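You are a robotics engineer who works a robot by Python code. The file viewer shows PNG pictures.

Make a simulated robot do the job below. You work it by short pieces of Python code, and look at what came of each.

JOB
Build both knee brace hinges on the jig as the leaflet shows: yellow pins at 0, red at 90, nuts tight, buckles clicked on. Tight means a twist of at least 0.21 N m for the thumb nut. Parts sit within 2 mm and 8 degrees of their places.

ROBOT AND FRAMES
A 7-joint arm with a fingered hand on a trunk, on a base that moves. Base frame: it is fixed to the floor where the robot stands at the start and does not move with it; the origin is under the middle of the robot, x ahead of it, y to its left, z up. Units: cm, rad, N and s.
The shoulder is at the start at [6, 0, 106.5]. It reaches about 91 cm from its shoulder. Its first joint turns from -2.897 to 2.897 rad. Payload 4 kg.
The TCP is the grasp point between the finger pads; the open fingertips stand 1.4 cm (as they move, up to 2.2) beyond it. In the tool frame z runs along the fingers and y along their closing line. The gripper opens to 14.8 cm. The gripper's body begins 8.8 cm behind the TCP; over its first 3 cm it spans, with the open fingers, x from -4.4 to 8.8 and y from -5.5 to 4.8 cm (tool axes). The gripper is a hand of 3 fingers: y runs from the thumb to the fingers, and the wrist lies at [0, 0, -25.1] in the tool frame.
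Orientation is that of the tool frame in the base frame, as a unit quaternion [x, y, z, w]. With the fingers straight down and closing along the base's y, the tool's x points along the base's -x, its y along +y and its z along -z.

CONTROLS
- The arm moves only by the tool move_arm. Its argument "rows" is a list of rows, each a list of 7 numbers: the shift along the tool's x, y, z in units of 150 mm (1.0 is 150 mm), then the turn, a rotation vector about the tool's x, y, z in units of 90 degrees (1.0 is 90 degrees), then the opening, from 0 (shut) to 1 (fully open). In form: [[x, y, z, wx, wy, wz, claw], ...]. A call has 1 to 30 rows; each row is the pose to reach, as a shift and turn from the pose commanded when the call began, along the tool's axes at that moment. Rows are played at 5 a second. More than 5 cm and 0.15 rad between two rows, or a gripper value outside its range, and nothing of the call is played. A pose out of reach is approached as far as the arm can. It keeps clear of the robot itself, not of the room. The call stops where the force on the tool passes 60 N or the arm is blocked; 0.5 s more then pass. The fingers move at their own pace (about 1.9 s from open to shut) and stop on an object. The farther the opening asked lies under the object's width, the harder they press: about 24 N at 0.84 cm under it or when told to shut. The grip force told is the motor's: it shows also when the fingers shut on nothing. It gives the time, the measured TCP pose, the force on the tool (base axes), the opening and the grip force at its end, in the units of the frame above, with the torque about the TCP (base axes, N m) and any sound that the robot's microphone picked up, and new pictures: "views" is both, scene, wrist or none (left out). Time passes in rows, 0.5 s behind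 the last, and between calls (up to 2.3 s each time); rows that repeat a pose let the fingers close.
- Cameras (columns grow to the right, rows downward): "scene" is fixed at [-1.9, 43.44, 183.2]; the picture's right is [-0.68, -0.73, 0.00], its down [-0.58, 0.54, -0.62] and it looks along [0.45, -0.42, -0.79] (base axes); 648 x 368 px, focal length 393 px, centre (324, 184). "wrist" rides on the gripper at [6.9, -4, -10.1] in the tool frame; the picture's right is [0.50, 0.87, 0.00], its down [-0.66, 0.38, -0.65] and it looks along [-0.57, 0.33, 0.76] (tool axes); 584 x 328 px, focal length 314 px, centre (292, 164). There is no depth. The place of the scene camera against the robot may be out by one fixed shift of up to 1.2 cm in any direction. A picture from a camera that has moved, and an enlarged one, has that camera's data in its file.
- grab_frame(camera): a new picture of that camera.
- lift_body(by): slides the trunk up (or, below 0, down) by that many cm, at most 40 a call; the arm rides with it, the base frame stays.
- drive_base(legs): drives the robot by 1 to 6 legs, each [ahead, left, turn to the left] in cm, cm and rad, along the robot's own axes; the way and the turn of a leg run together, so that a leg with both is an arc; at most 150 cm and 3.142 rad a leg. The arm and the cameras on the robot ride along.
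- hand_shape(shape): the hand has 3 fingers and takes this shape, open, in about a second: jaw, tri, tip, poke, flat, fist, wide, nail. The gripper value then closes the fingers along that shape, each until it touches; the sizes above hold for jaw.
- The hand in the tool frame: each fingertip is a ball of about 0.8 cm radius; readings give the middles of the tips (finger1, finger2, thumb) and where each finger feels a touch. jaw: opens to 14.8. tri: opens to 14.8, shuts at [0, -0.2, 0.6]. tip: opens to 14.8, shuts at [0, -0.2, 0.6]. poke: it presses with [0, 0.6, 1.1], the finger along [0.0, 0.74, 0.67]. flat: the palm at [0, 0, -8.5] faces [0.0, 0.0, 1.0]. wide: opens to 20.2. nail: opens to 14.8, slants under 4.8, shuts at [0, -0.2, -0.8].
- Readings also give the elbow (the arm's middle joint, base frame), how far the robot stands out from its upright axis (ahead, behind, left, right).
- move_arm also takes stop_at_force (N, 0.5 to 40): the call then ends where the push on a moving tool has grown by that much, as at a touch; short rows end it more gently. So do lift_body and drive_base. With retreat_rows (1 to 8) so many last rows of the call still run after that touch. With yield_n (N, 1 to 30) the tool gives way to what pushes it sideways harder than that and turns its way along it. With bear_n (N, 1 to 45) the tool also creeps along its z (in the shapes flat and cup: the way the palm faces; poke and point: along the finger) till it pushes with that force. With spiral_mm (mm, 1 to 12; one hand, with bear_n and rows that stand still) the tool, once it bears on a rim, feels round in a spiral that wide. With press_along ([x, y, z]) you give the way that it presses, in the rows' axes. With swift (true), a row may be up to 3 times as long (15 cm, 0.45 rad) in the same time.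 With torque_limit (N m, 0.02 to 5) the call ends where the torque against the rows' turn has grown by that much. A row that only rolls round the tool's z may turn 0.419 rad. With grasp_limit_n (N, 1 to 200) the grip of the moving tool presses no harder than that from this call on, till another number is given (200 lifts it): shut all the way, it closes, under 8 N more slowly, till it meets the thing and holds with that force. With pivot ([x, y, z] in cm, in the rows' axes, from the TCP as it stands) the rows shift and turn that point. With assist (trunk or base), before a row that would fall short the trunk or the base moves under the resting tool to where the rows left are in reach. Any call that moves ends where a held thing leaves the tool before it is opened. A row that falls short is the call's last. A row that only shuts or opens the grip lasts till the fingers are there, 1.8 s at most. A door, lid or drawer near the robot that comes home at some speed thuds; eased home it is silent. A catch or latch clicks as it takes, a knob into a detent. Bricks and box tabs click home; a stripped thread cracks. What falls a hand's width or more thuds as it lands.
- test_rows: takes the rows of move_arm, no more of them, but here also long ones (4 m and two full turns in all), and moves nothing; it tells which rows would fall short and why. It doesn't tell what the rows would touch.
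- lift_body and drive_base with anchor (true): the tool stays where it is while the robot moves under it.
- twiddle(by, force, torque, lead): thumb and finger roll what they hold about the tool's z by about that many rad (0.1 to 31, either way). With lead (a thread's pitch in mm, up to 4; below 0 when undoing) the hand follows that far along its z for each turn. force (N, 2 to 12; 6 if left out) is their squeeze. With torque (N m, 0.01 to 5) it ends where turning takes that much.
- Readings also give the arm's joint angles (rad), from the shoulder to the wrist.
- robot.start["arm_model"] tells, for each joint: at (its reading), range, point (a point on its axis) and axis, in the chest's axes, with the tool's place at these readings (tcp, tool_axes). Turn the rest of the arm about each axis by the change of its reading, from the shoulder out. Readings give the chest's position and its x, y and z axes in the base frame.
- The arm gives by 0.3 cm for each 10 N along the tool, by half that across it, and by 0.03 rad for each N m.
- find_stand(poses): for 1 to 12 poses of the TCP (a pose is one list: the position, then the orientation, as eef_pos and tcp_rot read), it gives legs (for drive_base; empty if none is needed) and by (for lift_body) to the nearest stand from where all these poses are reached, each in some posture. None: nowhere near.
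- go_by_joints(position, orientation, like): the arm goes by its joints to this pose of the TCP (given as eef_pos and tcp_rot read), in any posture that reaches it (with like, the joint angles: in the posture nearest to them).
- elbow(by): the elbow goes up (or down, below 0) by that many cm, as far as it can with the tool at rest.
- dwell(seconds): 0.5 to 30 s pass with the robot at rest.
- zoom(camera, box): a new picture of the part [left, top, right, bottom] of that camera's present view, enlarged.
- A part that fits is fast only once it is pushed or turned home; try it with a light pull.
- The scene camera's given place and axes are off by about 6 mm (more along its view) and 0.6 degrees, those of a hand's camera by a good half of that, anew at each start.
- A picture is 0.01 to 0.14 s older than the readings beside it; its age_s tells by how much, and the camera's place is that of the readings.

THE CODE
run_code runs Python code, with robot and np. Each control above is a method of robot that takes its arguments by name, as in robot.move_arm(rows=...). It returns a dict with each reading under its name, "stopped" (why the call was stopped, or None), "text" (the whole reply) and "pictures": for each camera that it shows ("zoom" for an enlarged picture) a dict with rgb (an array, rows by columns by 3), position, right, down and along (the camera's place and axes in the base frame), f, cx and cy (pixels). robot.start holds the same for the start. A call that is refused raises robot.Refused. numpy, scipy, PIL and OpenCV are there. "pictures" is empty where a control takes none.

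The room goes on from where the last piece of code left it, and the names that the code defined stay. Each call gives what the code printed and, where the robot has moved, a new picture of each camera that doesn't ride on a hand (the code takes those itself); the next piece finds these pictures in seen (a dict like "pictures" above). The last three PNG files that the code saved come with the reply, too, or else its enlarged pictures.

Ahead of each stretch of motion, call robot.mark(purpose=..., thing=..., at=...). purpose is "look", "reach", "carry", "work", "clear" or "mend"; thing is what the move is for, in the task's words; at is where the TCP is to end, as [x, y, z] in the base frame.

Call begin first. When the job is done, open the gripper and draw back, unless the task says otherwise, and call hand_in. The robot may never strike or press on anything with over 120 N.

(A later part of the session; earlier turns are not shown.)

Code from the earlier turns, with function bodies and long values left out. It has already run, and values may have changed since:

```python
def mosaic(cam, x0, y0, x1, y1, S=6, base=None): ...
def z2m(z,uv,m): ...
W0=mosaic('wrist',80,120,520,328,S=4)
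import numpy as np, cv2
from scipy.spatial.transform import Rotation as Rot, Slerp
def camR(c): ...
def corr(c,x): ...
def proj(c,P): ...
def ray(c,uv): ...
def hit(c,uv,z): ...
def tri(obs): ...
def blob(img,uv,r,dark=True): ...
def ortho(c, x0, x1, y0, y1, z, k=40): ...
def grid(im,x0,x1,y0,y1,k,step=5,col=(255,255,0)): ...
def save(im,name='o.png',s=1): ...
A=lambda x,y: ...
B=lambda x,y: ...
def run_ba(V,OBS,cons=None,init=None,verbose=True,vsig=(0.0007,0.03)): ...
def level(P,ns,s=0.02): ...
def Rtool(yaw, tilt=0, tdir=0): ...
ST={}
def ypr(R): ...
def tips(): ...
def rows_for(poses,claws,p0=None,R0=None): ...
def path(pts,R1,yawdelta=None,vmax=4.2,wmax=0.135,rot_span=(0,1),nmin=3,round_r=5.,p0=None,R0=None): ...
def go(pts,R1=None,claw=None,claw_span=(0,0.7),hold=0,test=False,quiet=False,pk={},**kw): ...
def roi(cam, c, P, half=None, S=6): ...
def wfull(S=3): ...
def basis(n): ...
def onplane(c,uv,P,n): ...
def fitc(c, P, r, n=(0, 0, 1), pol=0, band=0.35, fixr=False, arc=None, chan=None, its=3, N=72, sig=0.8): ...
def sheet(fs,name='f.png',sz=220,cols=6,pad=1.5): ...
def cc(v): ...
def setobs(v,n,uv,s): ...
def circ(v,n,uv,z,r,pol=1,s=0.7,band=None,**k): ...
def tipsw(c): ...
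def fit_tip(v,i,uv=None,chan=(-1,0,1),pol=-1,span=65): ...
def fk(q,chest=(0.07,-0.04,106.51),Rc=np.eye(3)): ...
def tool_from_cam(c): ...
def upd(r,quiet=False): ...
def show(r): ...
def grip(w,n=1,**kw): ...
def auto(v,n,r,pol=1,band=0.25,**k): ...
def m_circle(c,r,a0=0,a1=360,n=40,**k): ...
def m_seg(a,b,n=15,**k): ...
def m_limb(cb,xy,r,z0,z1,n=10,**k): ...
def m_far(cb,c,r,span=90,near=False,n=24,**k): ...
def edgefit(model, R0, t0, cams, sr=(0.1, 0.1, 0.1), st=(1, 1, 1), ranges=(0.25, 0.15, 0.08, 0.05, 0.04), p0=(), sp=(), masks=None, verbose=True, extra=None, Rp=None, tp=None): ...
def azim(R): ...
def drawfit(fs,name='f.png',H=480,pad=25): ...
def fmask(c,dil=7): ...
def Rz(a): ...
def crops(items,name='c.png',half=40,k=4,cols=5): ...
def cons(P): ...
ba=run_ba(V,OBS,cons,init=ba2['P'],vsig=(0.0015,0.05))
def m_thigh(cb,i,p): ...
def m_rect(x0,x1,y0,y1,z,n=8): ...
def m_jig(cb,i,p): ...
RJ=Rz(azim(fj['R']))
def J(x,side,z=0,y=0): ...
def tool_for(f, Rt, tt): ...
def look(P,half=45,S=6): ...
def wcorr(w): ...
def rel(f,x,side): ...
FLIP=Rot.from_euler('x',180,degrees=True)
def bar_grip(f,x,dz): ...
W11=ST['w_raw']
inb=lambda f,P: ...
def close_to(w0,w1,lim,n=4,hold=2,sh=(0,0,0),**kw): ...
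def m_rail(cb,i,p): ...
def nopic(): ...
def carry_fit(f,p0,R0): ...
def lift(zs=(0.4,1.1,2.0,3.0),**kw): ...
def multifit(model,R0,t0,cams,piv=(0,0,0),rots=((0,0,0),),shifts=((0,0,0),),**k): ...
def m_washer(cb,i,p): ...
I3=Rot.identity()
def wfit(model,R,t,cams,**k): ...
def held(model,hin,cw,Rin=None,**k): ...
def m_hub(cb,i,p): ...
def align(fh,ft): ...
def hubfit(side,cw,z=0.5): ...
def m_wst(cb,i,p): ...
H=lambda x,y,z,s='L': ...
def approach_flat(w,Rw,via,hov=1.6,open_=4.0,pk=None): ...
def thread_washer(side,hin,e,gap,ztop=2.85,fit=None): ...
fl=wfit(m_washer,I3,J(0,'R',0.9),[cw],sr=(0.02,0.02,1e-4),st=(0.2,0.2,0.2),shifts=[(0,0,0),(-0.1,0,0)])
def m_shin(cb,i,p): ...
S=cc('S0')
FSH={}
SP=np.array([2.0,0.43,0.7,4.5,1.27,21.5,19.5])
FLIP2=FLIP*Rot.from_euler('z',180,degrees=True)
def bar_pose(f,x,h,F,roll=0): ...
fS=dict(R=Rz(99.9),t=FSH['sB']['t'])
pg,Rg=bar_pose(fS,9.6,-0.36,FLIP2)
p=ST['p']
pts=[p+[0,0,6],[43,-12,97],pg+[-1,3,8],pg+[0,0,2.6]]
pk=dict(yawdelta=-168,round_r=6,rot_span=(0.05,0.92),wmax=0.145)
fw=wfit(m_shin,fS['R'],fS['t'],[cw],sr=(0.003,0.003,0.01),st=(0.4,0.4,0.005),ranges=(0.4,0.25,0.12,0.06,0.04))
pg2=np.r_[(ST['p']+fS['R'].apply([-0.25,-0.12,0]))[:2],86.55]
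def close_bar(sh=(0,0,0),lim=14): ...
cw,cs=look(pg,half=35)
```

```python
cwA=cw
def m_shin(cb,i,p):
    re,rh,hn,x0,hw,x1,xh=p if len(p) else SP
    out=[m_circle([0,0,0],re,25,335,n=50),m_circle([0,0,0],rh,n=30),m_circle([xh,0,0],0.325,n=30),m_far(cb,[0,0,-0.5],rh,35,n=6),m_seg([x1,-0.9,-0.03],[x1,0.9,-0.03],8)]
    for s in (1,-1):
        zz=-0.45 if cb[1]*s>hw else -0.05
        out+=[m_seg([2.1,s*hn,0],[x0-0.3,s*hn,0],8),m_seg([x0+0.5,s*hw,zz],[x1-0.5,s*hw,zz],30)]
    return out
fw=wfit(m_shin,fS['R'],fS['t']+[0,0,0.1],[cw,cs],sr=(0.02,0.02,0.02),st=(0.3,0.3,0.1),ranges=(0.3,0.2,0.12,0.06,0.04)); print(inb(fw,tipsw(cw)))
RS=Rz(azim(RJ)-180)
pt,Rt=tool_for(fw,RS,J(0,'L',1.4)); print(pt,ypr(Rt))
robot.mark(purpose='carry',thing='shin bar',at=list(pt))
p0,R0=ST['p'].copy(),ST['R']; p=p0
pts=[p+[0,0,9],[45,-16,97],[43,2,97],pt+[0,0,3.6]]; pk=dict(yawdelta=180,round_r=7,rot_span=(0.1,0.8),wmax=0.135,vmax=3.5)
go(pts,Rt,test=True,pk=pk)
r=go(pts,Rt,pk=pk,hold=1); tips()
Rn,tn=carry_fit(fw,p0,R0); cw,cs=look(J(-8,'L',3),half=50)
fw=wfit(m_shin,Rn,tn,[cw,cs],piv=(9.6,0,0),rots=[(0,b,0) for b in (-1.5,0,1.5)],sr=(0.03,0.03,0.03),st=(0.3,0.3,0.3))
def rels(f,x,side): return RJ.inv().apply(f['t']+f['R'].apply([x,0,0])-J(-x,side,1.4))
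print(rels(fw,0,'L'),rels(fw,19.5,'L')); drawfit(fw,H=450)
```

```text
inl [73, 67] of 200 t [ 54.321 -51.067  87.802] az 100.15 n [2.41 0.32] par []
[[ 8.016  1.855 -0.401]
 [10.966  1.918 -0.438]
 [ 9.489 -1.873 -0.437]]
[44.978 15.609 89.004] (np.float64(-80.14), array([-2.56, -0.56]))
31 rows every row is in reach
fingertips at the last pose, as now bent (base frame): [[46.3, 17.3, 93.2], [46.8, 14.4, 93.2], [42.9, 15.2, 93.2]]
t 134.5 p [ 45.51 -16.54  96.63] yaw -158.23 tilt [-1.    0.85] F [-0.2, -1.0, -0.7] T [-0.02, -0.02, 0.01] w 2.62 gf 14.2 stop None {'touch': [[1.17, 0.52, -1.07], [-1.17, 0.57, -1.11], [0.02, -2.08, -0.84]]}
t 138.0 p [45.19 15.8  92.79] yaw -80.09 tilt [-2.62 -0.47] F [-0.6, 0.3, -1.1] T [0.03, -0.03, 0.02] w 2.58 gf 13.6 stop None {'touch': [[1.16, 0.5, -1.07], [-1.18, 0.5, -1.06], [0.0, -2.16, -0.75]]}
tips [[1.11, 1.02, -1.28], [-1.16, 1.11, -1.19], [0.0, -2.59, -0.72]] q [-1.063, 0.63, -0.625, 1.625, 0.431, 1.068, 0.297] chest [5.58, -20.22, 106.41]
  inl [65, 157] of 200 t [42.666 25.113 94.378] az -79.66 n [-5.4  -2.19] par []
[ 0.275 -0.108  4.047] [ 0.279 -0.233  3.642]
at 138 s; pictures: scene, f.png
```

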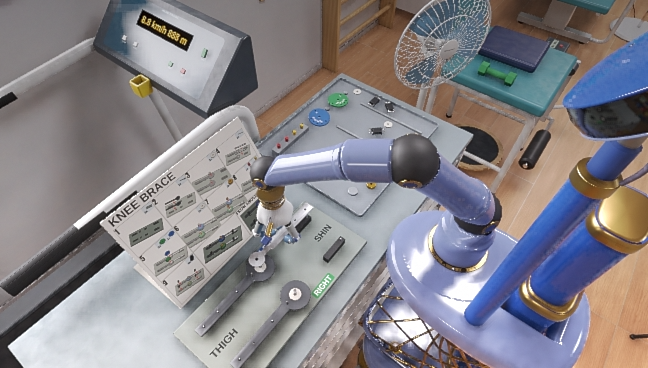

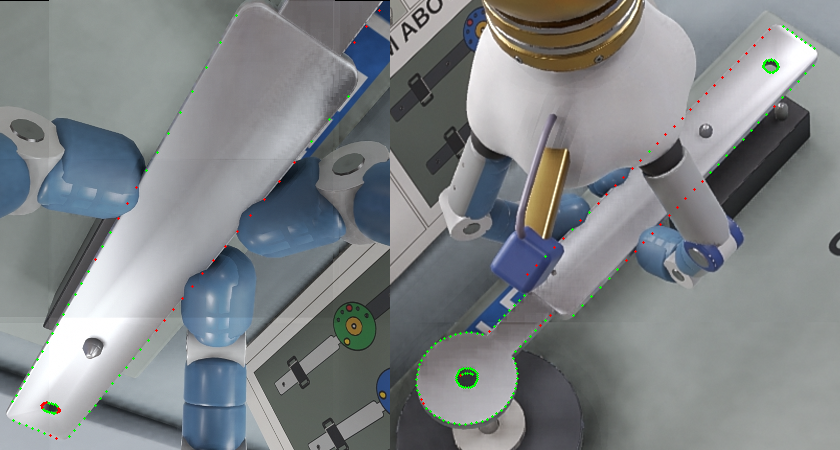

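```python
def shin_meas(side,Rn,tn):
    cw,cs=look(J(-8,side,2),half=50)
    f=wfit(m_shin,Rn,tn,[cw,cs],piv=(9.6,0,0),rots=[(a,0,0) for a in (-2,0,2)],sr=(0.05,0.02,0.02),st=(0.2,0.2,0.15),ranges=(0.25,0.15,0.1,0.06,0.04))
    fs=edgefit(m_shin,f['R'],f['t'],[cs],sr=(0.002,0.002,0.02),st=(0.5,0.5,0.003),ranges=(0.15,0.1,0.06),verbose=False)
    print('  joint',rels(f,0,side),rels(f,19.5,side),'scene',rels(fs,0,side),rels(fs,19.5,side)); return fs,f,cw,cs
pt,Rt=tool_for(fw,RS,J(0,'L',1.4)); p0,R0=ST['p'].copy(),ST['R']
r=go(pt+[0,0,2.75],Rt,pk=dict(vmax=0.8,wmax=0.04)); tips()
fs,fw,cw,cs=shin_meas('L',*carry_fit(fw,p0,R0)); drawfit(fw,H=450)
```

```text
t 139.2 p [44.88 15.47 91.55] yaw -80.63 tilt [-7.61 -2.46] F [0.1, 0.0, -0.6] T [-0.01, -0.04, -0.02] w 2.58 gf 13.7 stop None {'touch': [[1.07, 0.44, -1.11], [-1.18, 0.49, -1.05], [0.08, -2.06, -0.79]]}
tips [[1.11, 1.02, -1.28], [-1.15, 1.1, -1.22], [0.0, -2.59, -0.72]] q [-1.007, 0.691, -0.595, 1.557, 0.454, 1.166, 0.286] chest [5.59, -20.2, 106.41]
  inl [69, 138] of 200 t [42.559 24.83  93.099] az -80.15 n [-0.88 -0.5 ] par []
  joint [0.015 0.046 2.768] [0.016 0.087 2.651] scene [0.013 0.042 2.768] [0.013 0.083 2.736]
at 139 s; pictures: scene, f.png
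```

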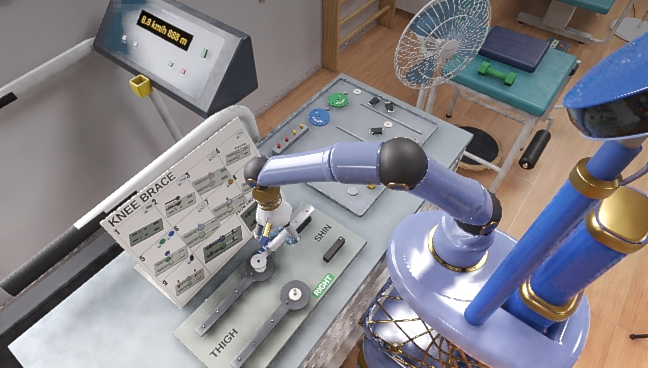

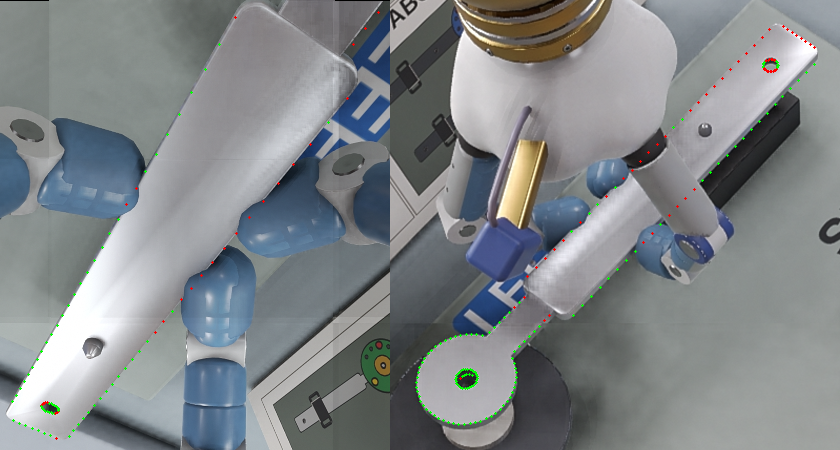

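```python
p0,R0=ST['p'].copy(),ST['R']; e=-RJ.apply([0.013,0.05,0])
r=go([p0+e+[0,0,-0.15],p0+e+[0,0,-1.7]],R0,pk=dict(vmax=0.35,round_r=0.05),stop_at_force=5); tips()
fs,fw,cw,cs=shin_meas('L',*carry_fit(fw,p0,R0)); drawfit(fw,H=450)
```

```text
t 140.9 p [44.81 15.36 89.79] yaw -80.65 tilt [-7.59 -2.48] F [0.3, -0.4, -0.5] T [-0.01, 0.0, 0.0] w 2.62 gf 14.0 stop None {'touch': [[1.17, 0.56, -1.18], [-1.06, 0.58, -1.05], [0.01, -2.1, -0.77]]}
tips [[1.12, 1.02, -1.28], [-1.15, 1.1, -1.22], [0.0, -2.59, -0.72]] q [-0.998, 0.714, -0.579, 1.576, 0.466, 1.126, 0.274] chest [5.59, -20.21, 106.41]
  inl [70, 112] of 200 t [42.53  24.755 91.497] az -80.38 n [-1.68 -1.31] par []
  joint [-0.054  0.088  1.165] [-0.05   0.206  0.821] scene [-0.058  0.088  1.165] [-0.056  0.123  0.867]
at 141 s; pictures: scene, f.png
```

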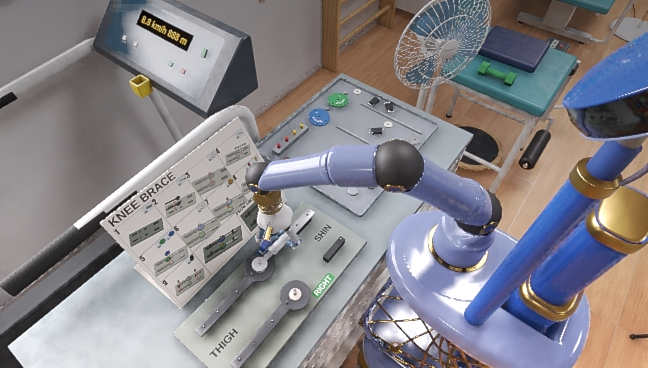

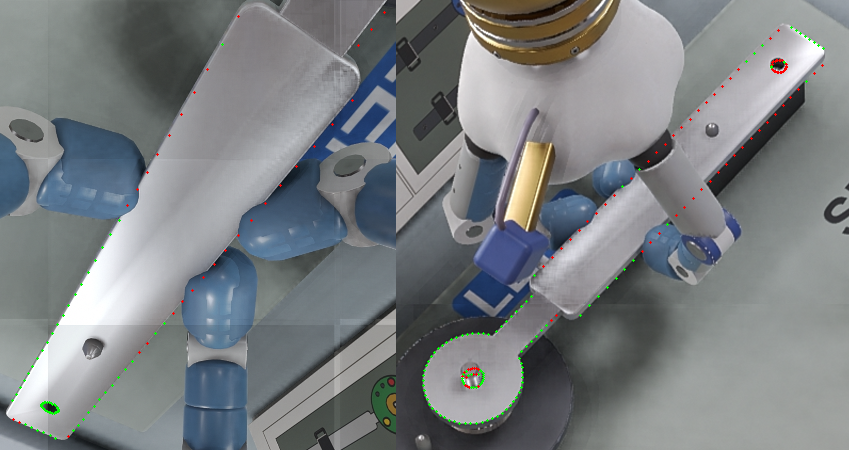

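```python
def endhole(cs,side,dz):
    f=fitc(cs,J(-19.5,side,1.4+dz),0.32,pol=1,band=0.22,fixr=True); return RJ.inv().apply(f['P']-J(-19.5,side,1.4)),f
e,f=endhole(cs,'L',0.97); print(e,f['rms'])
if np.abs(e[:2]).max()<0.17:
    p0=ST['p'].copy(); d=-RJ.apply([e[0]*0.5,e[1]*0.6,0])
    r=go([p0+d+[0,0,-0.1],p0+d+[0,0,-1.25]],ST['R'],pk=dict(vmax=0.3,round_r=0.05),stop_at_force=6); tips()
    cw,cs=look(J(-8,'L',2),half=50)
save(np.hstack([cw['rgb'][384:984,350:1200],cs['rgb']]),'o.png',0.8)
```

```text
[-0.03   0.152  0.97 ] 0.12480225361728996
t 142.4 p [44.92 15.33 88.73] yaw -80.66 tilt [-7.63 -2.45] F [-0.1, 1.4, 2.2] T [0.01, 0.04, -0.01] w 2.63 gf 13.8 stop None {'touch': [[1.06, 0.43, -1.24], [-1.05, 0.51, -1.18], [-0.02, -2.1, -0.82]]}
tips [[1.12, 1.02, -1.28], [-1.15, 1.1, -1.22], [0.0, -2.59, -0.72]] q [-0.991, 0.73, -0.571, 1.581, 0.475, 1.105, 0.267] chest [5.57, -20.22, 106.42]
at 142 s; pictures: scene, o.png
```

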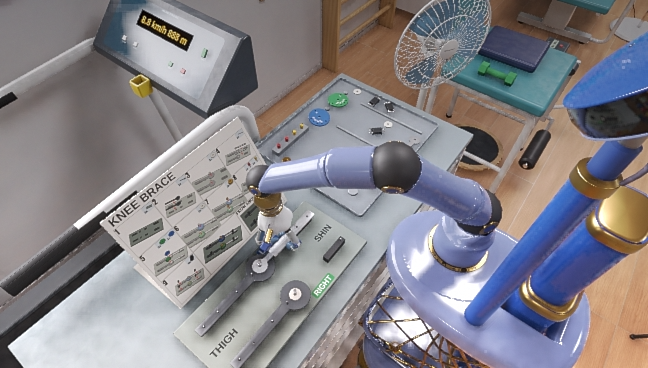

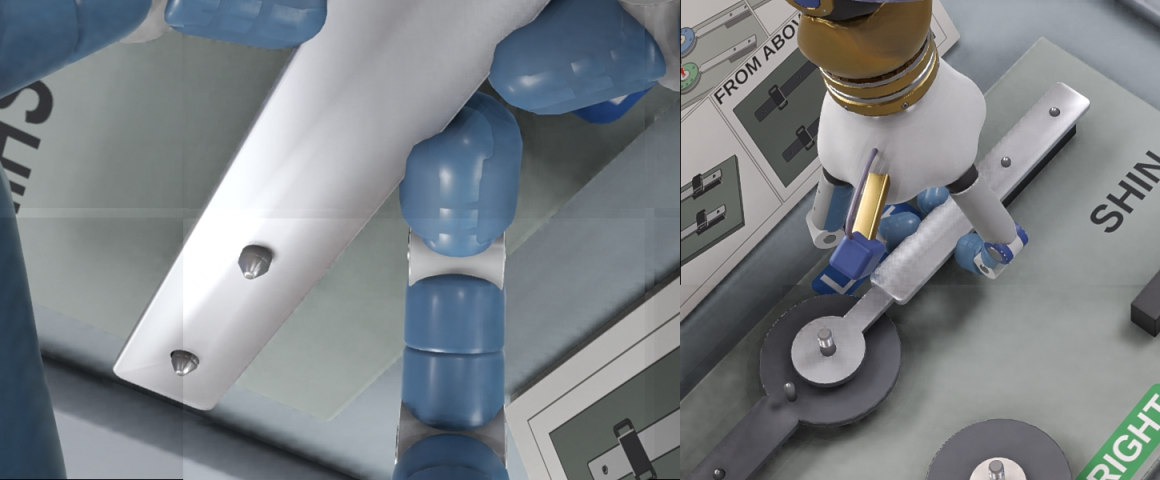

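```python
fA=FSH['sA']
def body_ortho(c,R,t,x0,x1,y0,y1,z,k=50):
    X=x0+np.arange(int((x1-x0)*k))/k; Y=y0+np.arange(int((y1-y0)*k))/k
    P=np.stack(np.broadcast_arrays(X[None,:],Y[:,None],0.),-1); Pw=R.apply(P.reshape(-1,3)).reshape(P.shape)+t; Pw[...,2]=z
    uv=proj(c,Pw).astype(np.float32); im=cv2.remap(c['rgb'],uv[...,0],uv[...,1],cv2.INTER_CUBIC)
    for x in range(int(np.ceil(x0)),int(x1)+1): cv2.putText(im,str(x),(int((x-x0)*k)-4,12),0,0.4,(255,255,0),1); cv2.line(im,(int((x-x0)*k),14),(int((x-x0)*k),20),(255,255,0),1)
    for y in range(int(np.ceil(y0)),int(y1)+1): cv2.putText(im,str(y),(10,int((y-y0)*k)+4),0,0.4,(255,255,0),1); cv2.line(im,(0,int((y-y0)*k)),(8,int((y-y0)*k)),(255,255,0),1)
    return im
RA=Rz(azim(fA['R']))
save(np.hstack([body_ortho(c,RA,fA['t'],2,16,-4,6,87.4,40) for c in (cc('S0'),cwA,cc('W0'))]),'o.png')
for c in (cc('S0'),cwA,cc('W0')): print(RA.inv().apply(c['position']-fA['t']*[1,1,0]))
```

```text
[ 95.683  33.371 184.503]
[-4.983 -9.569 96.484]
[ 19.185  31.86  120.673]
at 142 s; pictures: o.png
```

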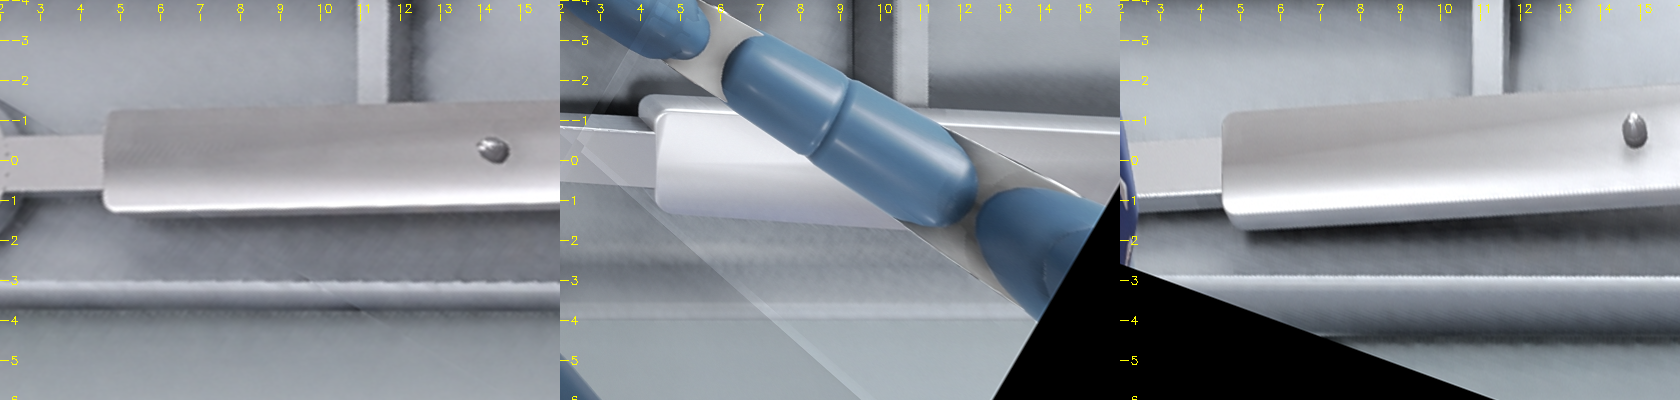

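```python
robot.mark(purpose='clear',thing='shin bar',at=list(ST['p']+[0,0,7]))
r=upd(robot.move_arm(rows=[[0,0,0,0,0,0,4.8/14.8]]),quiet=True); ST['claw']=4.8/14.8
Rg=RA*Rot.from_euler('y',-2,degrees=True)*FLIP2
def PA(x,y,zc): return np.r_[(fA['t']+RA.apply([x,y,0]))[:2],zc]+Rg.apply([0,0,0.8])
pg=PA(9.5,-0.3,87.38); print(pg,ypr(Rg))
robot.mark(purpose='reach',thing='second shin bar',at=list(pg))
p=ST['p']; hv=PA(9.5,0.6,89.6); pts=[p+[0,0,7],[43,-12,96],hv+[0,3,5],hv]; pk=dict(yawdelta=-179.6,round_r=6,rot_span=(0.06,0.93),wmax=0.145)
r=go(pts,Rg,pk=pk,hold=1); tips()
cw,cs=look(pg,half=35)
fw=wfit(m_shin,fA['R'],fA['t'],[cw],sr=(0.003,0.003,0.005),st=(0.4,0.4,0.005),ranges=(0.4,0.25,0.12,0.06,0.04)); print('shift',fw['t']-fA['t'],'tips',inb(fw,tipsw(cw)),inb(fA,tipsw(cw)))
save(cw['rgb'],'w.png',0.45)
```

```text
[ 45.276 -34.733  86.58 ] (np.float64(99.74), array([-0.34,  1.97]))
t 149.4 p [ 44.6  -34.85  88.73] yaw 100.04 tilt [-0.46  2.05] F [0.5, -0.2, 0.6] T [0.0, 0.02, -0.03] w 4.87 gf 0.1 stop None 
tips [[2.81, 1.62, -0.78], [-2.82, 1.66, -0.76], [-0.01, -3.2, -0.8]] q [-0.328, 0.667, -1.196, 2.145, 0.827, 0.941, 1.77] chest [5.68, -20.08, 106.23]
  inl [73] of 200 t [ 46.618 -44.151  87.066] az 99.79 n [ 0.64 -3.27] par []
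shift [ 0.026  0.023 -0.002] tips [[ 6.788  2.014  1.947]
 [12.416  2.077  1.805]
 [ 9.628 -2.794  1.903]] [[ 6.814  1.991  1.907]
 [12.442  2.06   1.736]
 [ 9.659 -2.814  1.852]]
at 149 s; pictures: scene, w.png
```

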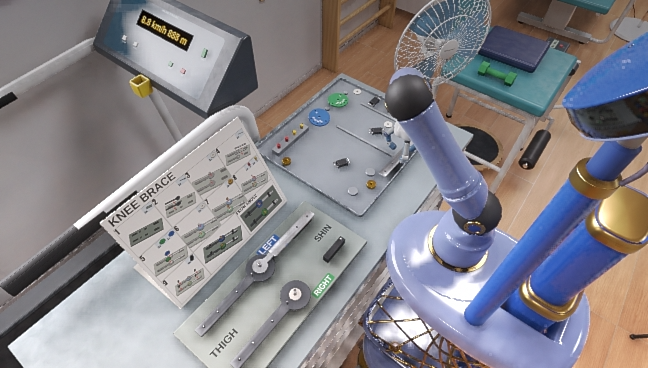

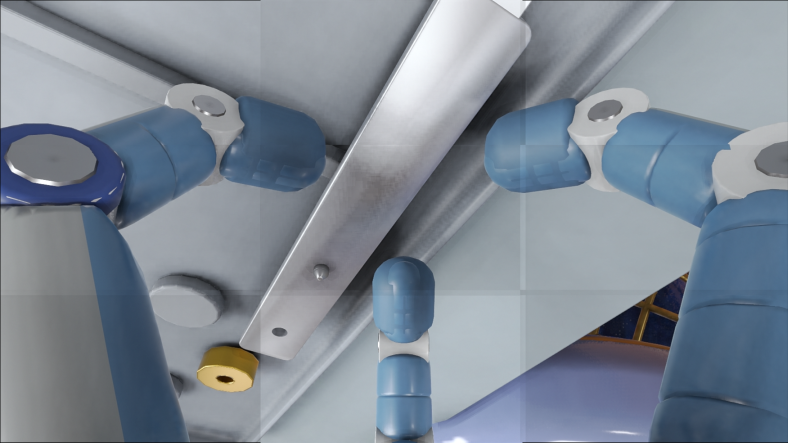

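```python
r=go([PA(9.5,0.62,88.8),PA(9.5,0.6,88.12),PA(9.5,0.0,87.6),PA(9.5,-0.35,87.4)],Rg,pk=dict(vmax=0.4,round_r=0.2),stop_at_force=3.5); tips()
cw,cs=look(pg,half=35)
fw=wfit(m_shin,fA['R'],fA['t']+RA.apply([0,-0.7,0]),[cw,cs],rots=[(0,0,a) for a in (-1.5,0,1.5)],piv=(9.5,0,0),shifts=[RA.apply([0,s,0]) for s in (-0.2,0.2)],sr=(0.01,0.01,0.03),st=(0.4,0.4,0.02),ranges=(0.4,0.25,0.12,0.06,0.04)); print('tips',inb(fw,tipsw(cw)))
drawfit(fw,H=350)
```

```text
t 151.6 p [ 45.2  -34.75  86.73] yaw 99.55 tilt [-0.57  1.7 ] F [-0.3, 0.1, 0.5] T [-0.04, 0.02, -0.01] w 4.88 gf 0.1 stop None {'touch': [[4.45, 3.24, -1.09], None, None]}
tips [[2.81, 1.62, -0.78], [-2.82, 1.66, -0.76], [-0.01, -3.2, -0.8]] q [-0.29, 0.71, -1.133, 2.138, 0.88, 0.908, 1.756] chest [5.68, -20.07, 106.23]
  inl [62, 80] of 200 t [ 47.301 -44.201  87.059] az 99.82 n [-0.06 -3.68] par []
tips [[ 6.857  2.088 -0.034]
 [12.483  2.103 -0.235]
 [ 9.651 -2.744 -0.185]]
at 152 s; pictures: scene, f.png
```

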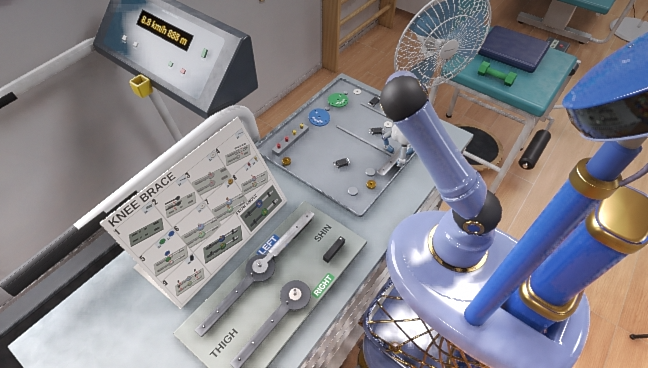

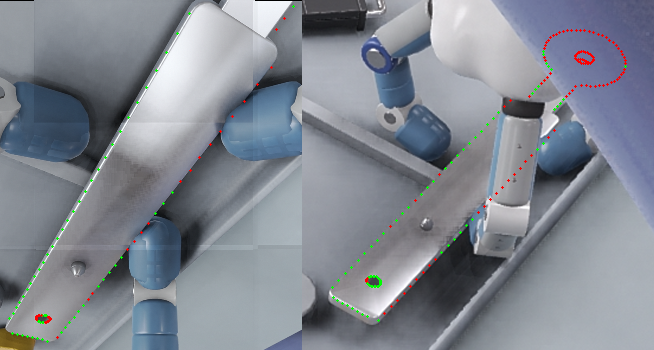

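```python
rows=[[0,-0.08/15*min(1,k/2),0.17/15*min(1,k/3),0,0,0,w/14.8] for k,w in enumerate((4.4,4.0,3.6,3.3,3.0,3.0,0,0,0,0),1)]
r=upd(robot.move_arm(rows=rows,grasp_limit_n=11)); ST['claw']=0; tips()
cw,cs=look(pg,half=35)
fw=wfit(m_shin,fw['R'],fw['t']+RA.apply([0,-0.3,0.1]),[cw,cs],rots=[(a,0,0) for a in (0,3)],piv=(9.5,0,0),shifts=[RA.apply([0,s,0]) for s in (-0.15,0.1)],sr=(0.04,0.02,0.03),st=(0.4,0.4,0.1),ranges=(0.3,0.2,0.12,0.06,0.04)); print('tips',inb(fw,tipsw(cw)))
drawfit(fw,H=350)
```

```text
t 154.1 p [ 45.28 -34.7   86.55] yaw 99.53 tilt [-0.42  1.95] F [-3.3, 2.2, 1.2] T [0.03, -0.02, -0.03] w 3.2 gf 10.9 stop None {'mean force': [-1.77, 2.01, 0.62], 'touch': [[1.76, 0.58, -1.01], [-1.79, 0.72, -0.6], [0.01, -1.91, -0.88]]}
tips [[1.74, 1.21, -0.99], [-1.95, 1.33, -0.9], [0.0, -2.53, -0.87]] q [-0.283, 0.714, -1.126, 2.136, 0.888, 0.906, 1.752] chest [5.66, -20.05, 106.23]
  inl [62, 87] of 200 t [ 47.615 -44.101  87.071] az 100.24 n [-0.65 -3.97] par []
tips [[ 7.918  1.861 -0.067]
 [11.604  1.94  -0.271]
 [ 9.606 -1.895 -0.333]]
at 154 s; pictures: scene, f.png
```

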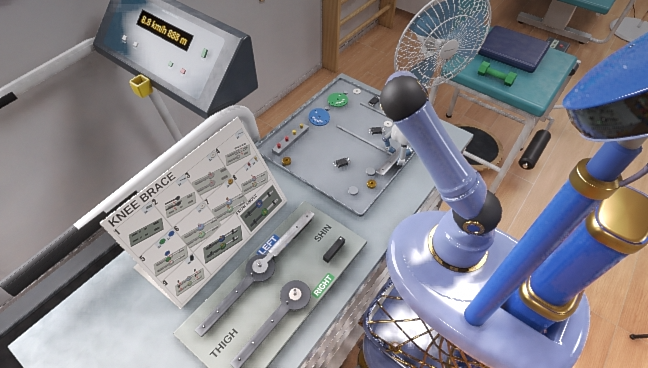

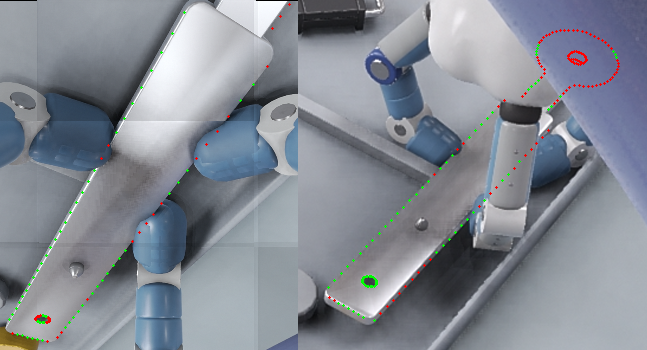

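```python
robot.mark(purpose='carry',thing='second shin bar',at=list(J(-9.6,'R',0.3)))
p0,R0=ST['p'].copy(),ST['R']
r=lift((0.3,0.8,1.7,3.0))
cw,cs=look(pg,half=35)
fw=wfit(m_shin,*carry_fit(fw,p0,R0),[cw,cs],rots=[(a,b,0) for a in (0,3) for b in (-1.5,1.5)],piv=(9.5,0,0),sr=(0.04,0.03,0.03),st=(0.4,0.4,0.3),ranges=(0.3,0.2,0.12,0.06,0.04)); print('tips',inb(fw,tipsw(cw)))
drawfit(fw,H=350)
```

```text
t 155.4 p [ 45.47 -34.7   89.5 ] yaw 99.54 tilt [-0.48  1.91] F [0.0, -0.2, -1.1] T [0.04, -0.01, -0.02] w 3.13 gf 11.3 stop None {'touch': [[1.85, 0.51, -0.89], [-1.83, 0.62, -0.93], [-0.02, -2.01, -0.78]]}
tips [[1.74, 1.13, -0.9], [-1.84, 1.23, -0.99], [0.09, -2.62, -0.8]] q [-0.339, 0.667, -1.203, 2.115, 0.81, 0.963, 1.81] chest [5.69, -20.07, 106.23]
  inl [70, 55] of 200 t [ 47.941 -44.     89.69 ] az 100.42 n [ 5.85 -3.78] par []
tips [[ 7.865  1.899 -0.173]
 [11.446  1.936 -0.263]
 [ 9.449 -1.877 -0.025]]
at 155 s; pictures: scene, f.png
```

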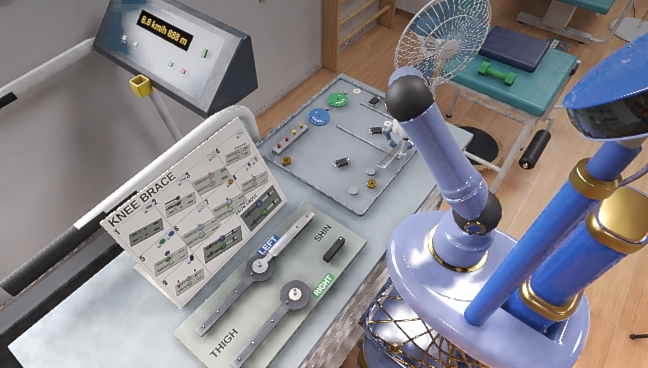

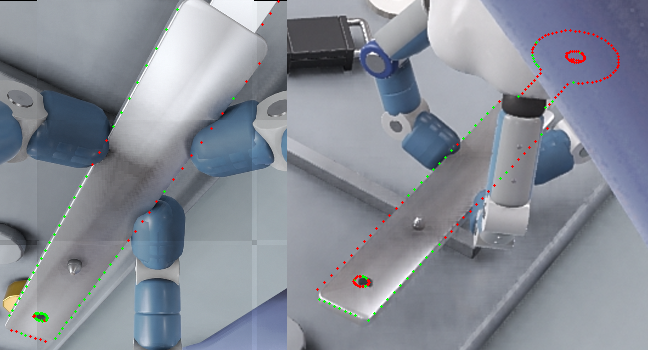

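```python
g=fw['t']+fw['R'].apply([9.6,0,0]); Rf=fw['R']*Rot.from_euler('x',-2.5,degrees=True); fw=dict(R=Rf,t=g-Rf.apply([9.6,0,0])); print(np.degrees(Rf.apply([0,0,1])))
pt,Rt=tool_for(fw,RS,J(0,'R',1.4)); print(pt,ypr(Rt))
p0,R0=ST['p'].copy(),ST['R']; p=p0
pts=[p+[0,0,7],[44,-16,97],[38,2,97],pt+[0,0,3.6]]; pk=dict(yawdelta=180,round_r=7,rot_span=(0.04,0.88),wmax=0.142,vmax=3.5)
r=go(pts,Rt,pk=pk,hold=1); tips()
Rn,tn=carry_fit(fw,p0,R0); cw,cs=look(J(-8,'R',3),half=50)
fw=wfit(m_shin,Rn,tn,[cw,cs],piv=(9.6,0,0),rots=[(a,b,0) for a in (-2,1,4) for b in (-1,1)],sr=(0.03,0.03,0.03),st=(0.3,0.3,0.3))
print(rels(fw,0,'R'),rels(fw,19.5,'R')); drawfit(fw,H=450)
```

```text
[ 3.396 -4.246 57.037]
[33.137 13.472 89.308] (np.float64(-80.92), array([-2.89,  2.37]))
t 161.3 p [33.   13.3  92.79] yaw -80.76 tilt [-2.97  2.35] F [0.3, 0.6, -0.5] T [0.01, 0.0, 0.03] w 3.13 gf 11.4 stop None {'touch': [[1.63, 0.43, -0.94], [-1.77, 0.6, -0.91], [-0.03, -2.11, -0.83]]}
tips [[1.78, 1.16, -1.03], [-1.76, 1.13, -1.02], [-0.01, -2.59, -0.9]] q [-1.466, 0.382, -0.815, 2.053, 0.454, 0.874, 0.394] chest [5.68, -20.07, 106.25]
  inl [34, 164] of 200 t [30.666 22.647 94.043] az -80.05 n [ 0.81 -0.58] par []
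[-0.076  0.138  3.711] [-0.074  0.145  3.468]
at 161 s; pictures: scene, f.png
```

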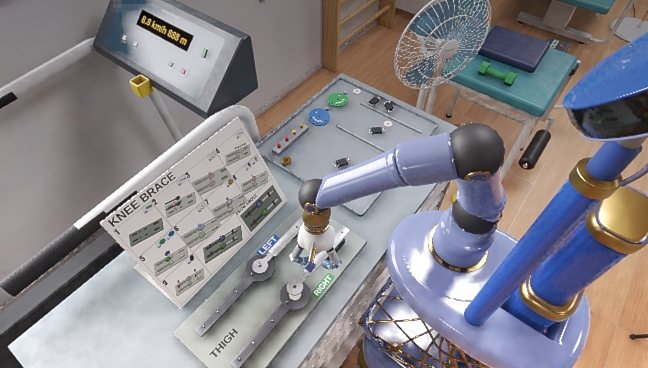

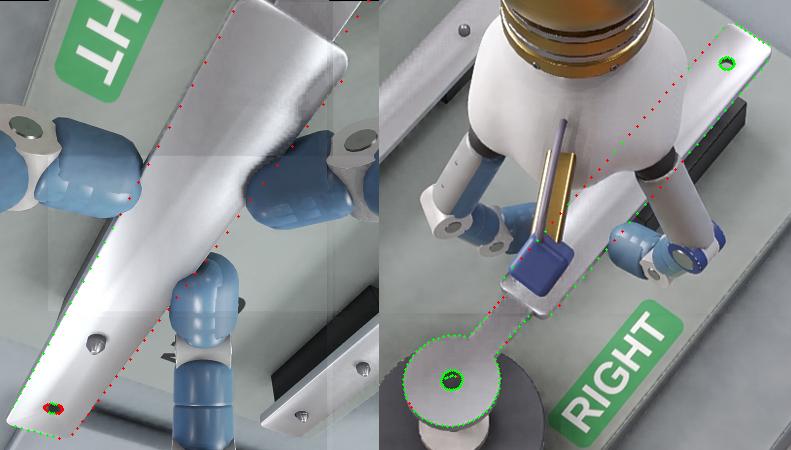

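```python
pt,Rt=tool_for(fw,RS,J(0,'R',1.4)); p0,R0=ST['p'].copy(),ST['R']
r=go(pt+[0,0,2.75],Rt,pk=dict(vmax=0.6,wmax=0.04))
fs,fw,cw,cs=shin_meas('R',*carry_fit(fw,p0,R0))
a=rels(fs,0,'R')
if np.abs(a[:2]).max()<0.15:
    p0,R0=ST['p'].copy(),ST['R']; e=-RJ.apply([a[0],a[1],0])
    r=go([p0+e+[0,0,-0.15],p0+e+[0,0,-(a[2]-1.05)]],R0,pk=dict(vmax=0.35,round_r=0.05),stop_at_force=5); tips()
    fs,fw,cw,cs=shin_meas('R',*carry_fit(fw,p0,R0)); print(endhole(cs,'R',rels(fs,19.5,'R')[2])[0])
drawfit(fw,H=450)
```

```text
t 162.6 p [33.09 13.49 92.13] yaw -80.87 tilt [-2.27  1.76] F [0.2, -0.1, -0.1] T [-0.01, 0.02, 0.0] w 3.13 gf 11.3 stop None {'touch': [[1.74, 0.56, -0.87], [-1.74, 0.62, -0.82], [-0.01, -2.14, -0.87]]}
  inl [31, 163] of 200 t [30.713 22.899 93.358] az -80.01 n [ 1.02 -0.05] par []
  joint [0.163 0.048 3.027] [0.164 0.041 2.951] scene [0.164 0.045 3.027] [0.164 0.026 2.959]
at 163 s; pictures: scene, f.png
```

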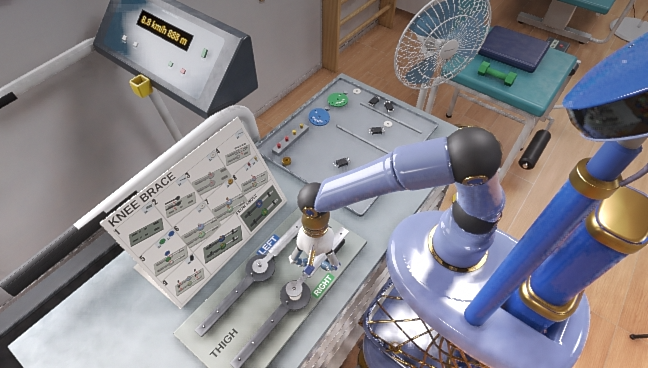

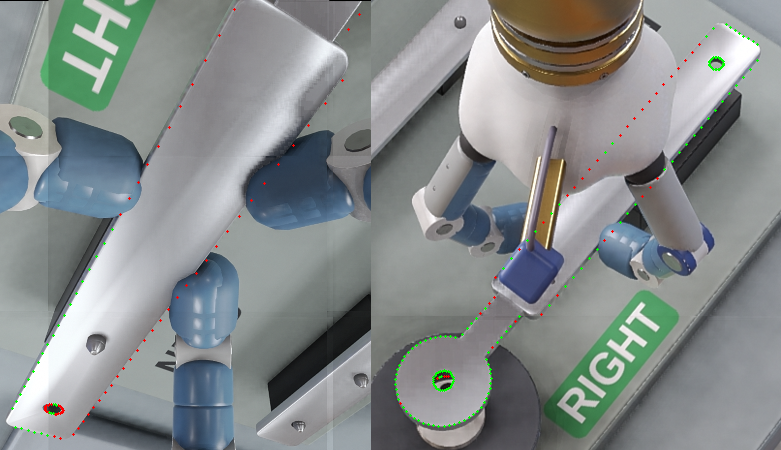

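```python
P=fs['t']+fs['R'].apply([19.5,0,0]); f1=fitc(cw,P,0.325,pol=1,band=0.3,fixr=True); f2=fitc(cs,P,0.325,pol=1,band=0.15,fixr=True)
Pt=tri([(cw,f1['uv']),(cs,f2['uv'])]); print('end hole',RJ.inv().apply(Pt-J(-19.5,'R',1.4)),proj(cw,Pt)-f1['uv'])
fl=wfit(m_shin,RS,J(0,'L',1.4),[cw],sr=(0.002,0.002,0.003),st=(0.3,0.3,0.003),shifts=[(0,0,0),(0.1,0,0),(-0.1,0,0)]); print('left bar shift in wrist',RJ.inv().apply(fl['t']-J(0,'L',1.4)))
fl2=edgefit(m_shin,RS,J(0,'L',1.4),[corr(mosaic('scene',235,200,330,290),ba['xs'])],sr=(0.002,0.002,0.003),st=(0.3,0.3,0.003)); print(rels(fl2,0,'L'),rels(fl2,19.5,'L'))
print('tips',inb(fs,tipsw(cw))); sheet([('w',f1),('s',f2)],pad=3)
```

```text
end hole [0.179 0.081 2.986] [2.626 1.732]
  inl [50] of 200 t [42.495 24.657 90.332] az -80.06 n [-0.01  0.01] par []
left bar shift in wrist [-0.145  0.14   0.   ]
  cam 0 inl 135 / 200 med 0.22
  t [42.564 24.774 90.332] +- [0.007 0.008 0.003] az -80.02 n(deg) [-0.04  0.08] +- [0.1  0.11 0.06] par []
[-0.042  0.051  0.   ] [-0.041  0.049  0.028]
tips [[ 7.96   1.921 -0.117]
 [11.497  1.833 -0.244]
 [ 9.686 -1.859 -0.243]]
at 163 s; pictures: f.png
```

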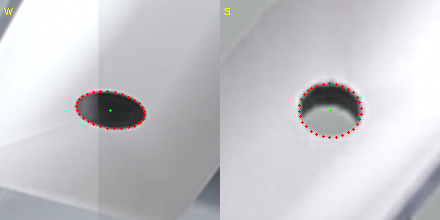

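```python
p0,R0=ST['p'].copy(),ST['R']
r=go(p0+RJ.apply([-0.17,-0.02,-0.35]),R0,pk=dict(vmax=0.3))
fs,fw,cw,cs=shin_meas('R',*carry_fit(fs,p0,R0))
a=rels(fs,0,'R')
if np.abs(a[:2]).max()<0.13:
    p0,R0=ST['p'].copy(),ST['R']; e=-RJ.apply([a[0],a[1],0])*0.7
    r=go([p0+e+[0,0,-0.1],p0+e+[0,0,-(a[2]-1.05)]],R0,pk=dict(vmax=0.35,round_r=0.05),stop_at_force=5); tips()
    fs,fw,cw,cs=shin_meas('R',*carry_fit(fw,p0,R0)); print(endhole(cs,'R',rels(fs,19.5,'R')[2])[0])
drawfit(fw,H=450)
```

```text
t 163.7 p [33.19 13.29 91.68] yaw -80.85 tilt [-2.22  1.76] F [0.6, 0.2, -0.1] T [0.01, -0.06, 0.0] w 3.13 gf 11.0 stop None {'touch': [[1.7, 0.51, -0.96], [-1.74, 0.55, -0.94], [-0.07, -2.18, -0.88]]}
  inl [52, 157] of 200 t [30.78  22.68  92.857] az -80.08 n [-0.46 -0.16] par []
  joint [-0.064  0.02   2.525] [-0.064  0.036  2.5  ] scene [-0.064  0.026  2.525] [-0.064  0.025  2.5  ]
t 165.3 p [33.18 13.48 90.3 ] yaw -80.8 tilt [-2.33  1.88] F [0.3, -1.7, 2.3] T [0.04, 0.06, 0.04] w 3.14 gf 11.3 stop None {'touch': [[1.69, 0.58, -0.96], [-1.81, 0.59, -0.9], [0.06, -2.11, -0.9]]}
tips [[1.73, 1.0, -1.03], [-1.85, 1.03, -0.84], [-0.01, -2.59, -0.9]] q [-1.431, 0.442, -0.771, 2.068, 0.497, 0.812, 0.36] chest [5.67, -20.08, 106.26]
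  inl [46, 136] of 200 t [30.794 22.763 91.753] az -79.81 n [ 0.5 -2. ] par []
  joint [ 0.016 -0.008  1.422] [ 0.029 -0.081  0.721] scene [0.014 0.    1.422] [ 0.029 -0.101  0.673]
[ 0.031 -0.113  0.673]
at 165 s; pictures: scene, f.png
```

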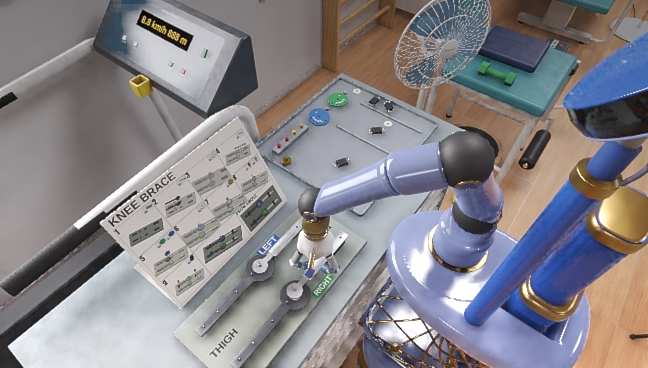

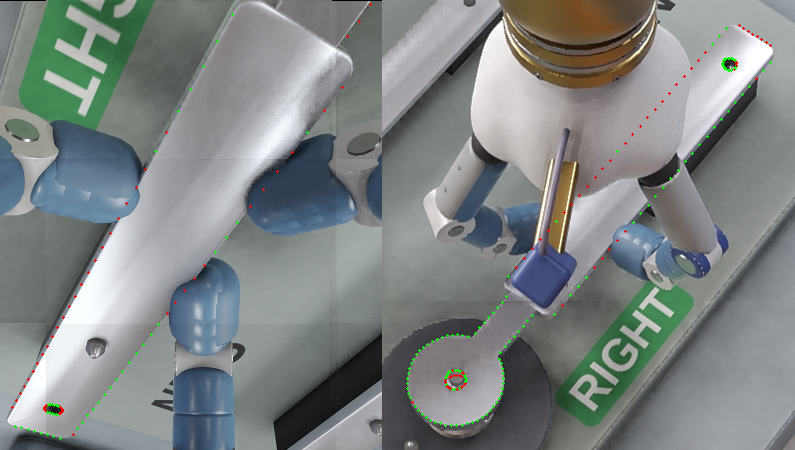

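```python
p0=ST['p'].copy(); d=RJ.apply([-0.11,0.05,0])
r=go([p0+d+[0,0,-0.05],p0+d+[0,0,-1.3]],ST['R'],pk=dict(vmax=0.3,round_r=0.05),stop_at_force=6); tips()
fs,fw,cw,cs=shin_meas('R',RS,J(0,'R',1.45))
save(np.hstack([cw['rgb'][384:984,350:1200],cs['rgb']]),'o.png',0.8)
```

```text
t 167.0 p [33.22 13.26 89.12] yaw -80.79 tilt [-2.27  1.71] F [-1.6, 2.5, 3.2] T [-0.02, 0.01, -0.01] w 3.15 gf 11.0 stop None {'touch': [[1.71, 0.48, -0.98], [-1.82, 0.57, -0.95], [-0.01, -2.04, -0.9]]}
tips [[1.73, 1.0, -1.03], [-1.86, 1.13, -1.06], [-0.01, -2.59, -0.9]] q [-1.41, 0.463, -0.75, 2.082, 0.522, 0.782, 0.335] chest [5.65, -20.06, 106.26]
  inl [50, 151] of 200 t [30.713 22.72  90.445] az -79.87 n [-0.98 -0.2 ] par []
  joint [-0.012  0.079  0.113] [-0.012  0.025  0.106] scene [-0.012  0.081  0.113] [-0.012  0.028  0.112]
at 167 s; pictures: scene, o.png
```

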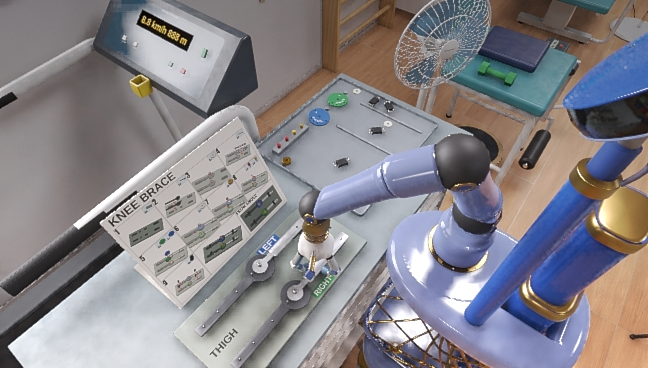

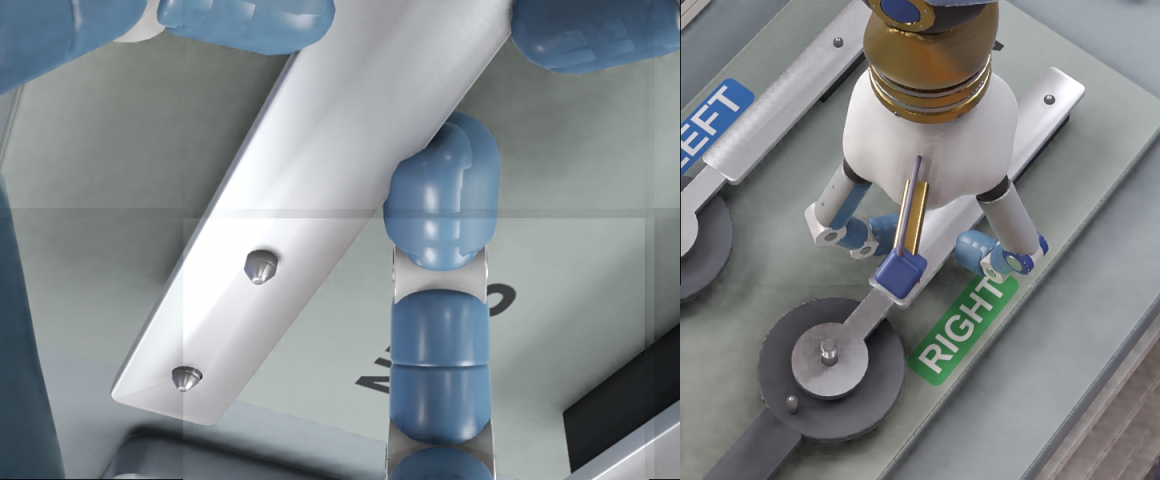

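```python
ANG={'d':0,'120':35,'90':65,'60':95,'30':125,'0':205}
def dial_model(sg):
    def m(cb,i,p):
        rd,th,rc,rh,rp=p if len(p) else DP
        out=[m_circle([0,0,0],rd,n=80),m_far(cb,[0,0,-th],rd,60,near=True,n=24),m_circle([0,0,0],rc,n=24)]
        for a in ANG.values(): out.append(m_circle([rp*np.cos(np.radians(sg*a)),rp*np.sin(np.radians(sg*a)),0],rh,n=14))
        return out
    return m
m_blue,m_green=dial_model(-1),dial_model(1)
def kabsch(A_,B_):
    a,b=A_.mean(0),B_.mean(0); R=Rot.align_vectors(B_-b,A_-a)[0]; return R,b-R.apply(a)
hp=lambda sg,k:np.array([3*np.cos(np.radians(sg*ANG[k])),3*np.sin(np.radians(sg*ANG[k])),0])
S=cc('S0'); c11=wcorr(W11)
R,t=kabsch(np.array([hp(-1,k) for k in ANG]),np.array([ba['P']['b'+k] for k in ANG]))
fb=edgefit(m_blue,R,t,[S,cc('W0')],p0=(3.8,0.5,0.435,0.3,3.0),sp=(0.1,0.2,0.05,0.05,0.1),ranges=(0.2,0.12,0.08,0.05)); DP=fb['p']
g={'d':(A(710,329),(803,414)),'120':(A(750,343),(760,405)),'90':(A(787,341),(720,413)),'60':(A(817,327),(690,434)),'0':(A(783,253),(727,503))}
R,t=kabsch(np.array([hp(1,k) for k in g]),np.array([tri([(S,a),(c11,np.array(b)/0.7)]) for a,b in g.values()]))
fg=edgefit(m_green,R,t,[S,c11],ranges=(0.25,0.15,0.08,0.05))
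for f in (fb,fg):
    n=f['R'].apply([0,0,1]); tl=np.degrees(np.arccos(n[2])); print('tilt',tl,'low side az',np.degrees(np.arctan2(n[1],n[0])),'low top z',f['t'][2]-3.8*np.sin(np.radians(tl)))
drawfit([fb,fg],H=330)
```

```text
cam 0 inl 190 / 212 med 0.19
  cam 1 inl 190 / 212 med 0.20
  t [ 76.737 -26.807  87.749] +- [0.012 0.007 0.009] az -169.62 n(deg) [-10.64   2.89] +- [0.16 0.17 0.2 ] par [3.88  0.563 0.406 0.254 3.002]
  cam 0 inl 189 / 212 med 0.26
  cam 1 inl 126 / 212 med 0.56
  t [ 78.838 -38.157  88.088] +- [0.025 0.019 0.027] az 92.86 n(deg) [ 0.75 -0.19] +- [0.14 0.13 0.16] par []
tilt 11.097688058454866 low side az 164.7926683076746 low top z 87.01783514804166
tilt 0.7720669241970844 low side az -13.883033612447027 low top z 88.03674266008728
at 167 s; pictures: f.png
```

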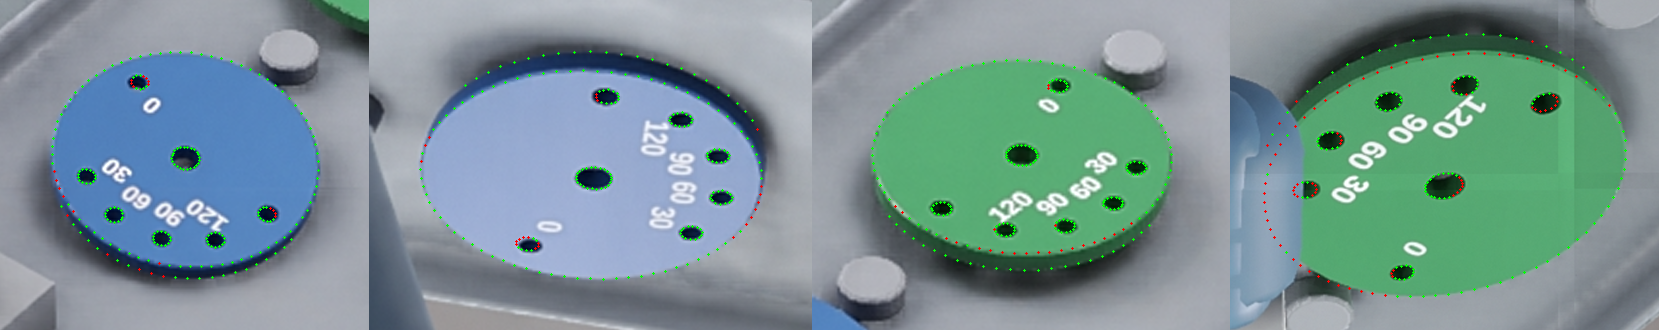

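```python
for z in np.arange(87.6,88.5,0.2): print(round(z,1),hit(S,A(497,545),z),hit(cc('W0'),(405,673),z) if 0 else '',hit(S,A(497,577),86.44))
nr=hit(S,A(497,577),86.44); print('near corner',np.linalg.norm((nr-fb['t'])[:2]),np.degrees(np.arctan2(*(nr-fb['t'])[1::-1])))
for k in ('pR1','pR2','pY1','pY2'): print(k,ba['P'][k])
c=corr(mosaic('scene',265,70,375,170,S=6),ba['xs'])
save(np.hstack([grid(ortho(c,70,86,-50,-14,88.05,28),70,86,-50,-14,28,2)]),'o.png')
def trow(p,R): return robot.test_rows(rows=rows_for([(p,R)],[0.5]))['text'].split('\n')[0]
print('blue',trow(fb['t']+[0,0,3],Rtool(-45,11,345)))
for tl in (0,8,12,15): print('green',tl,trow(fg['t']+[0,0,1],Rtool(-100,tl,-15)))
```

```text
87.6 [ 75.353 -20.61   87.6  ]  [ 74.925 -20.202  86.44 ]
87.8 [ 75.192 -20.476  87.8  ]  [ 74.925 -20.202  86.44 ]
88.0 [ 75.032 -20.342  88.   ]  [ 74.925 -20.202  86.44 ]
88.2 [ 74.871 -20.207  88.2  ]  [ 74.925 -20.202  86.44 ]
88.4 [ 74.71  -20.073  88.4  ]  [ 74.925 -20.202  86.44 ]
near corner 6.848897610772126 105.34093865540865
pR1 [73.991 -6.238 89.719]
pR2 [ 74.696 -10.153  89.72 ]
pY1 [ 75.421 -14.113  89.72 ]
pY2 [ 76.11  -18.066  89.719]
blue every row is in reach
green 0 would fall short: row 1 (row 1: the arm is stretched; short by 4.6 cm and 0.017 rad; no clear posture reaches the last pose from here; it does with the base 10.0 cm ahead and 0.0 to the left; it does with the tool turned by [-0.087, -0.524, 0.0] rad about the base axes; with assist the robot looks for a place from which the rows are in reach)
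green 8 every row is in reach
green 12 every row is in reach
green 15 every row is in reach
at 167 s; pictures: scene, o.png
```

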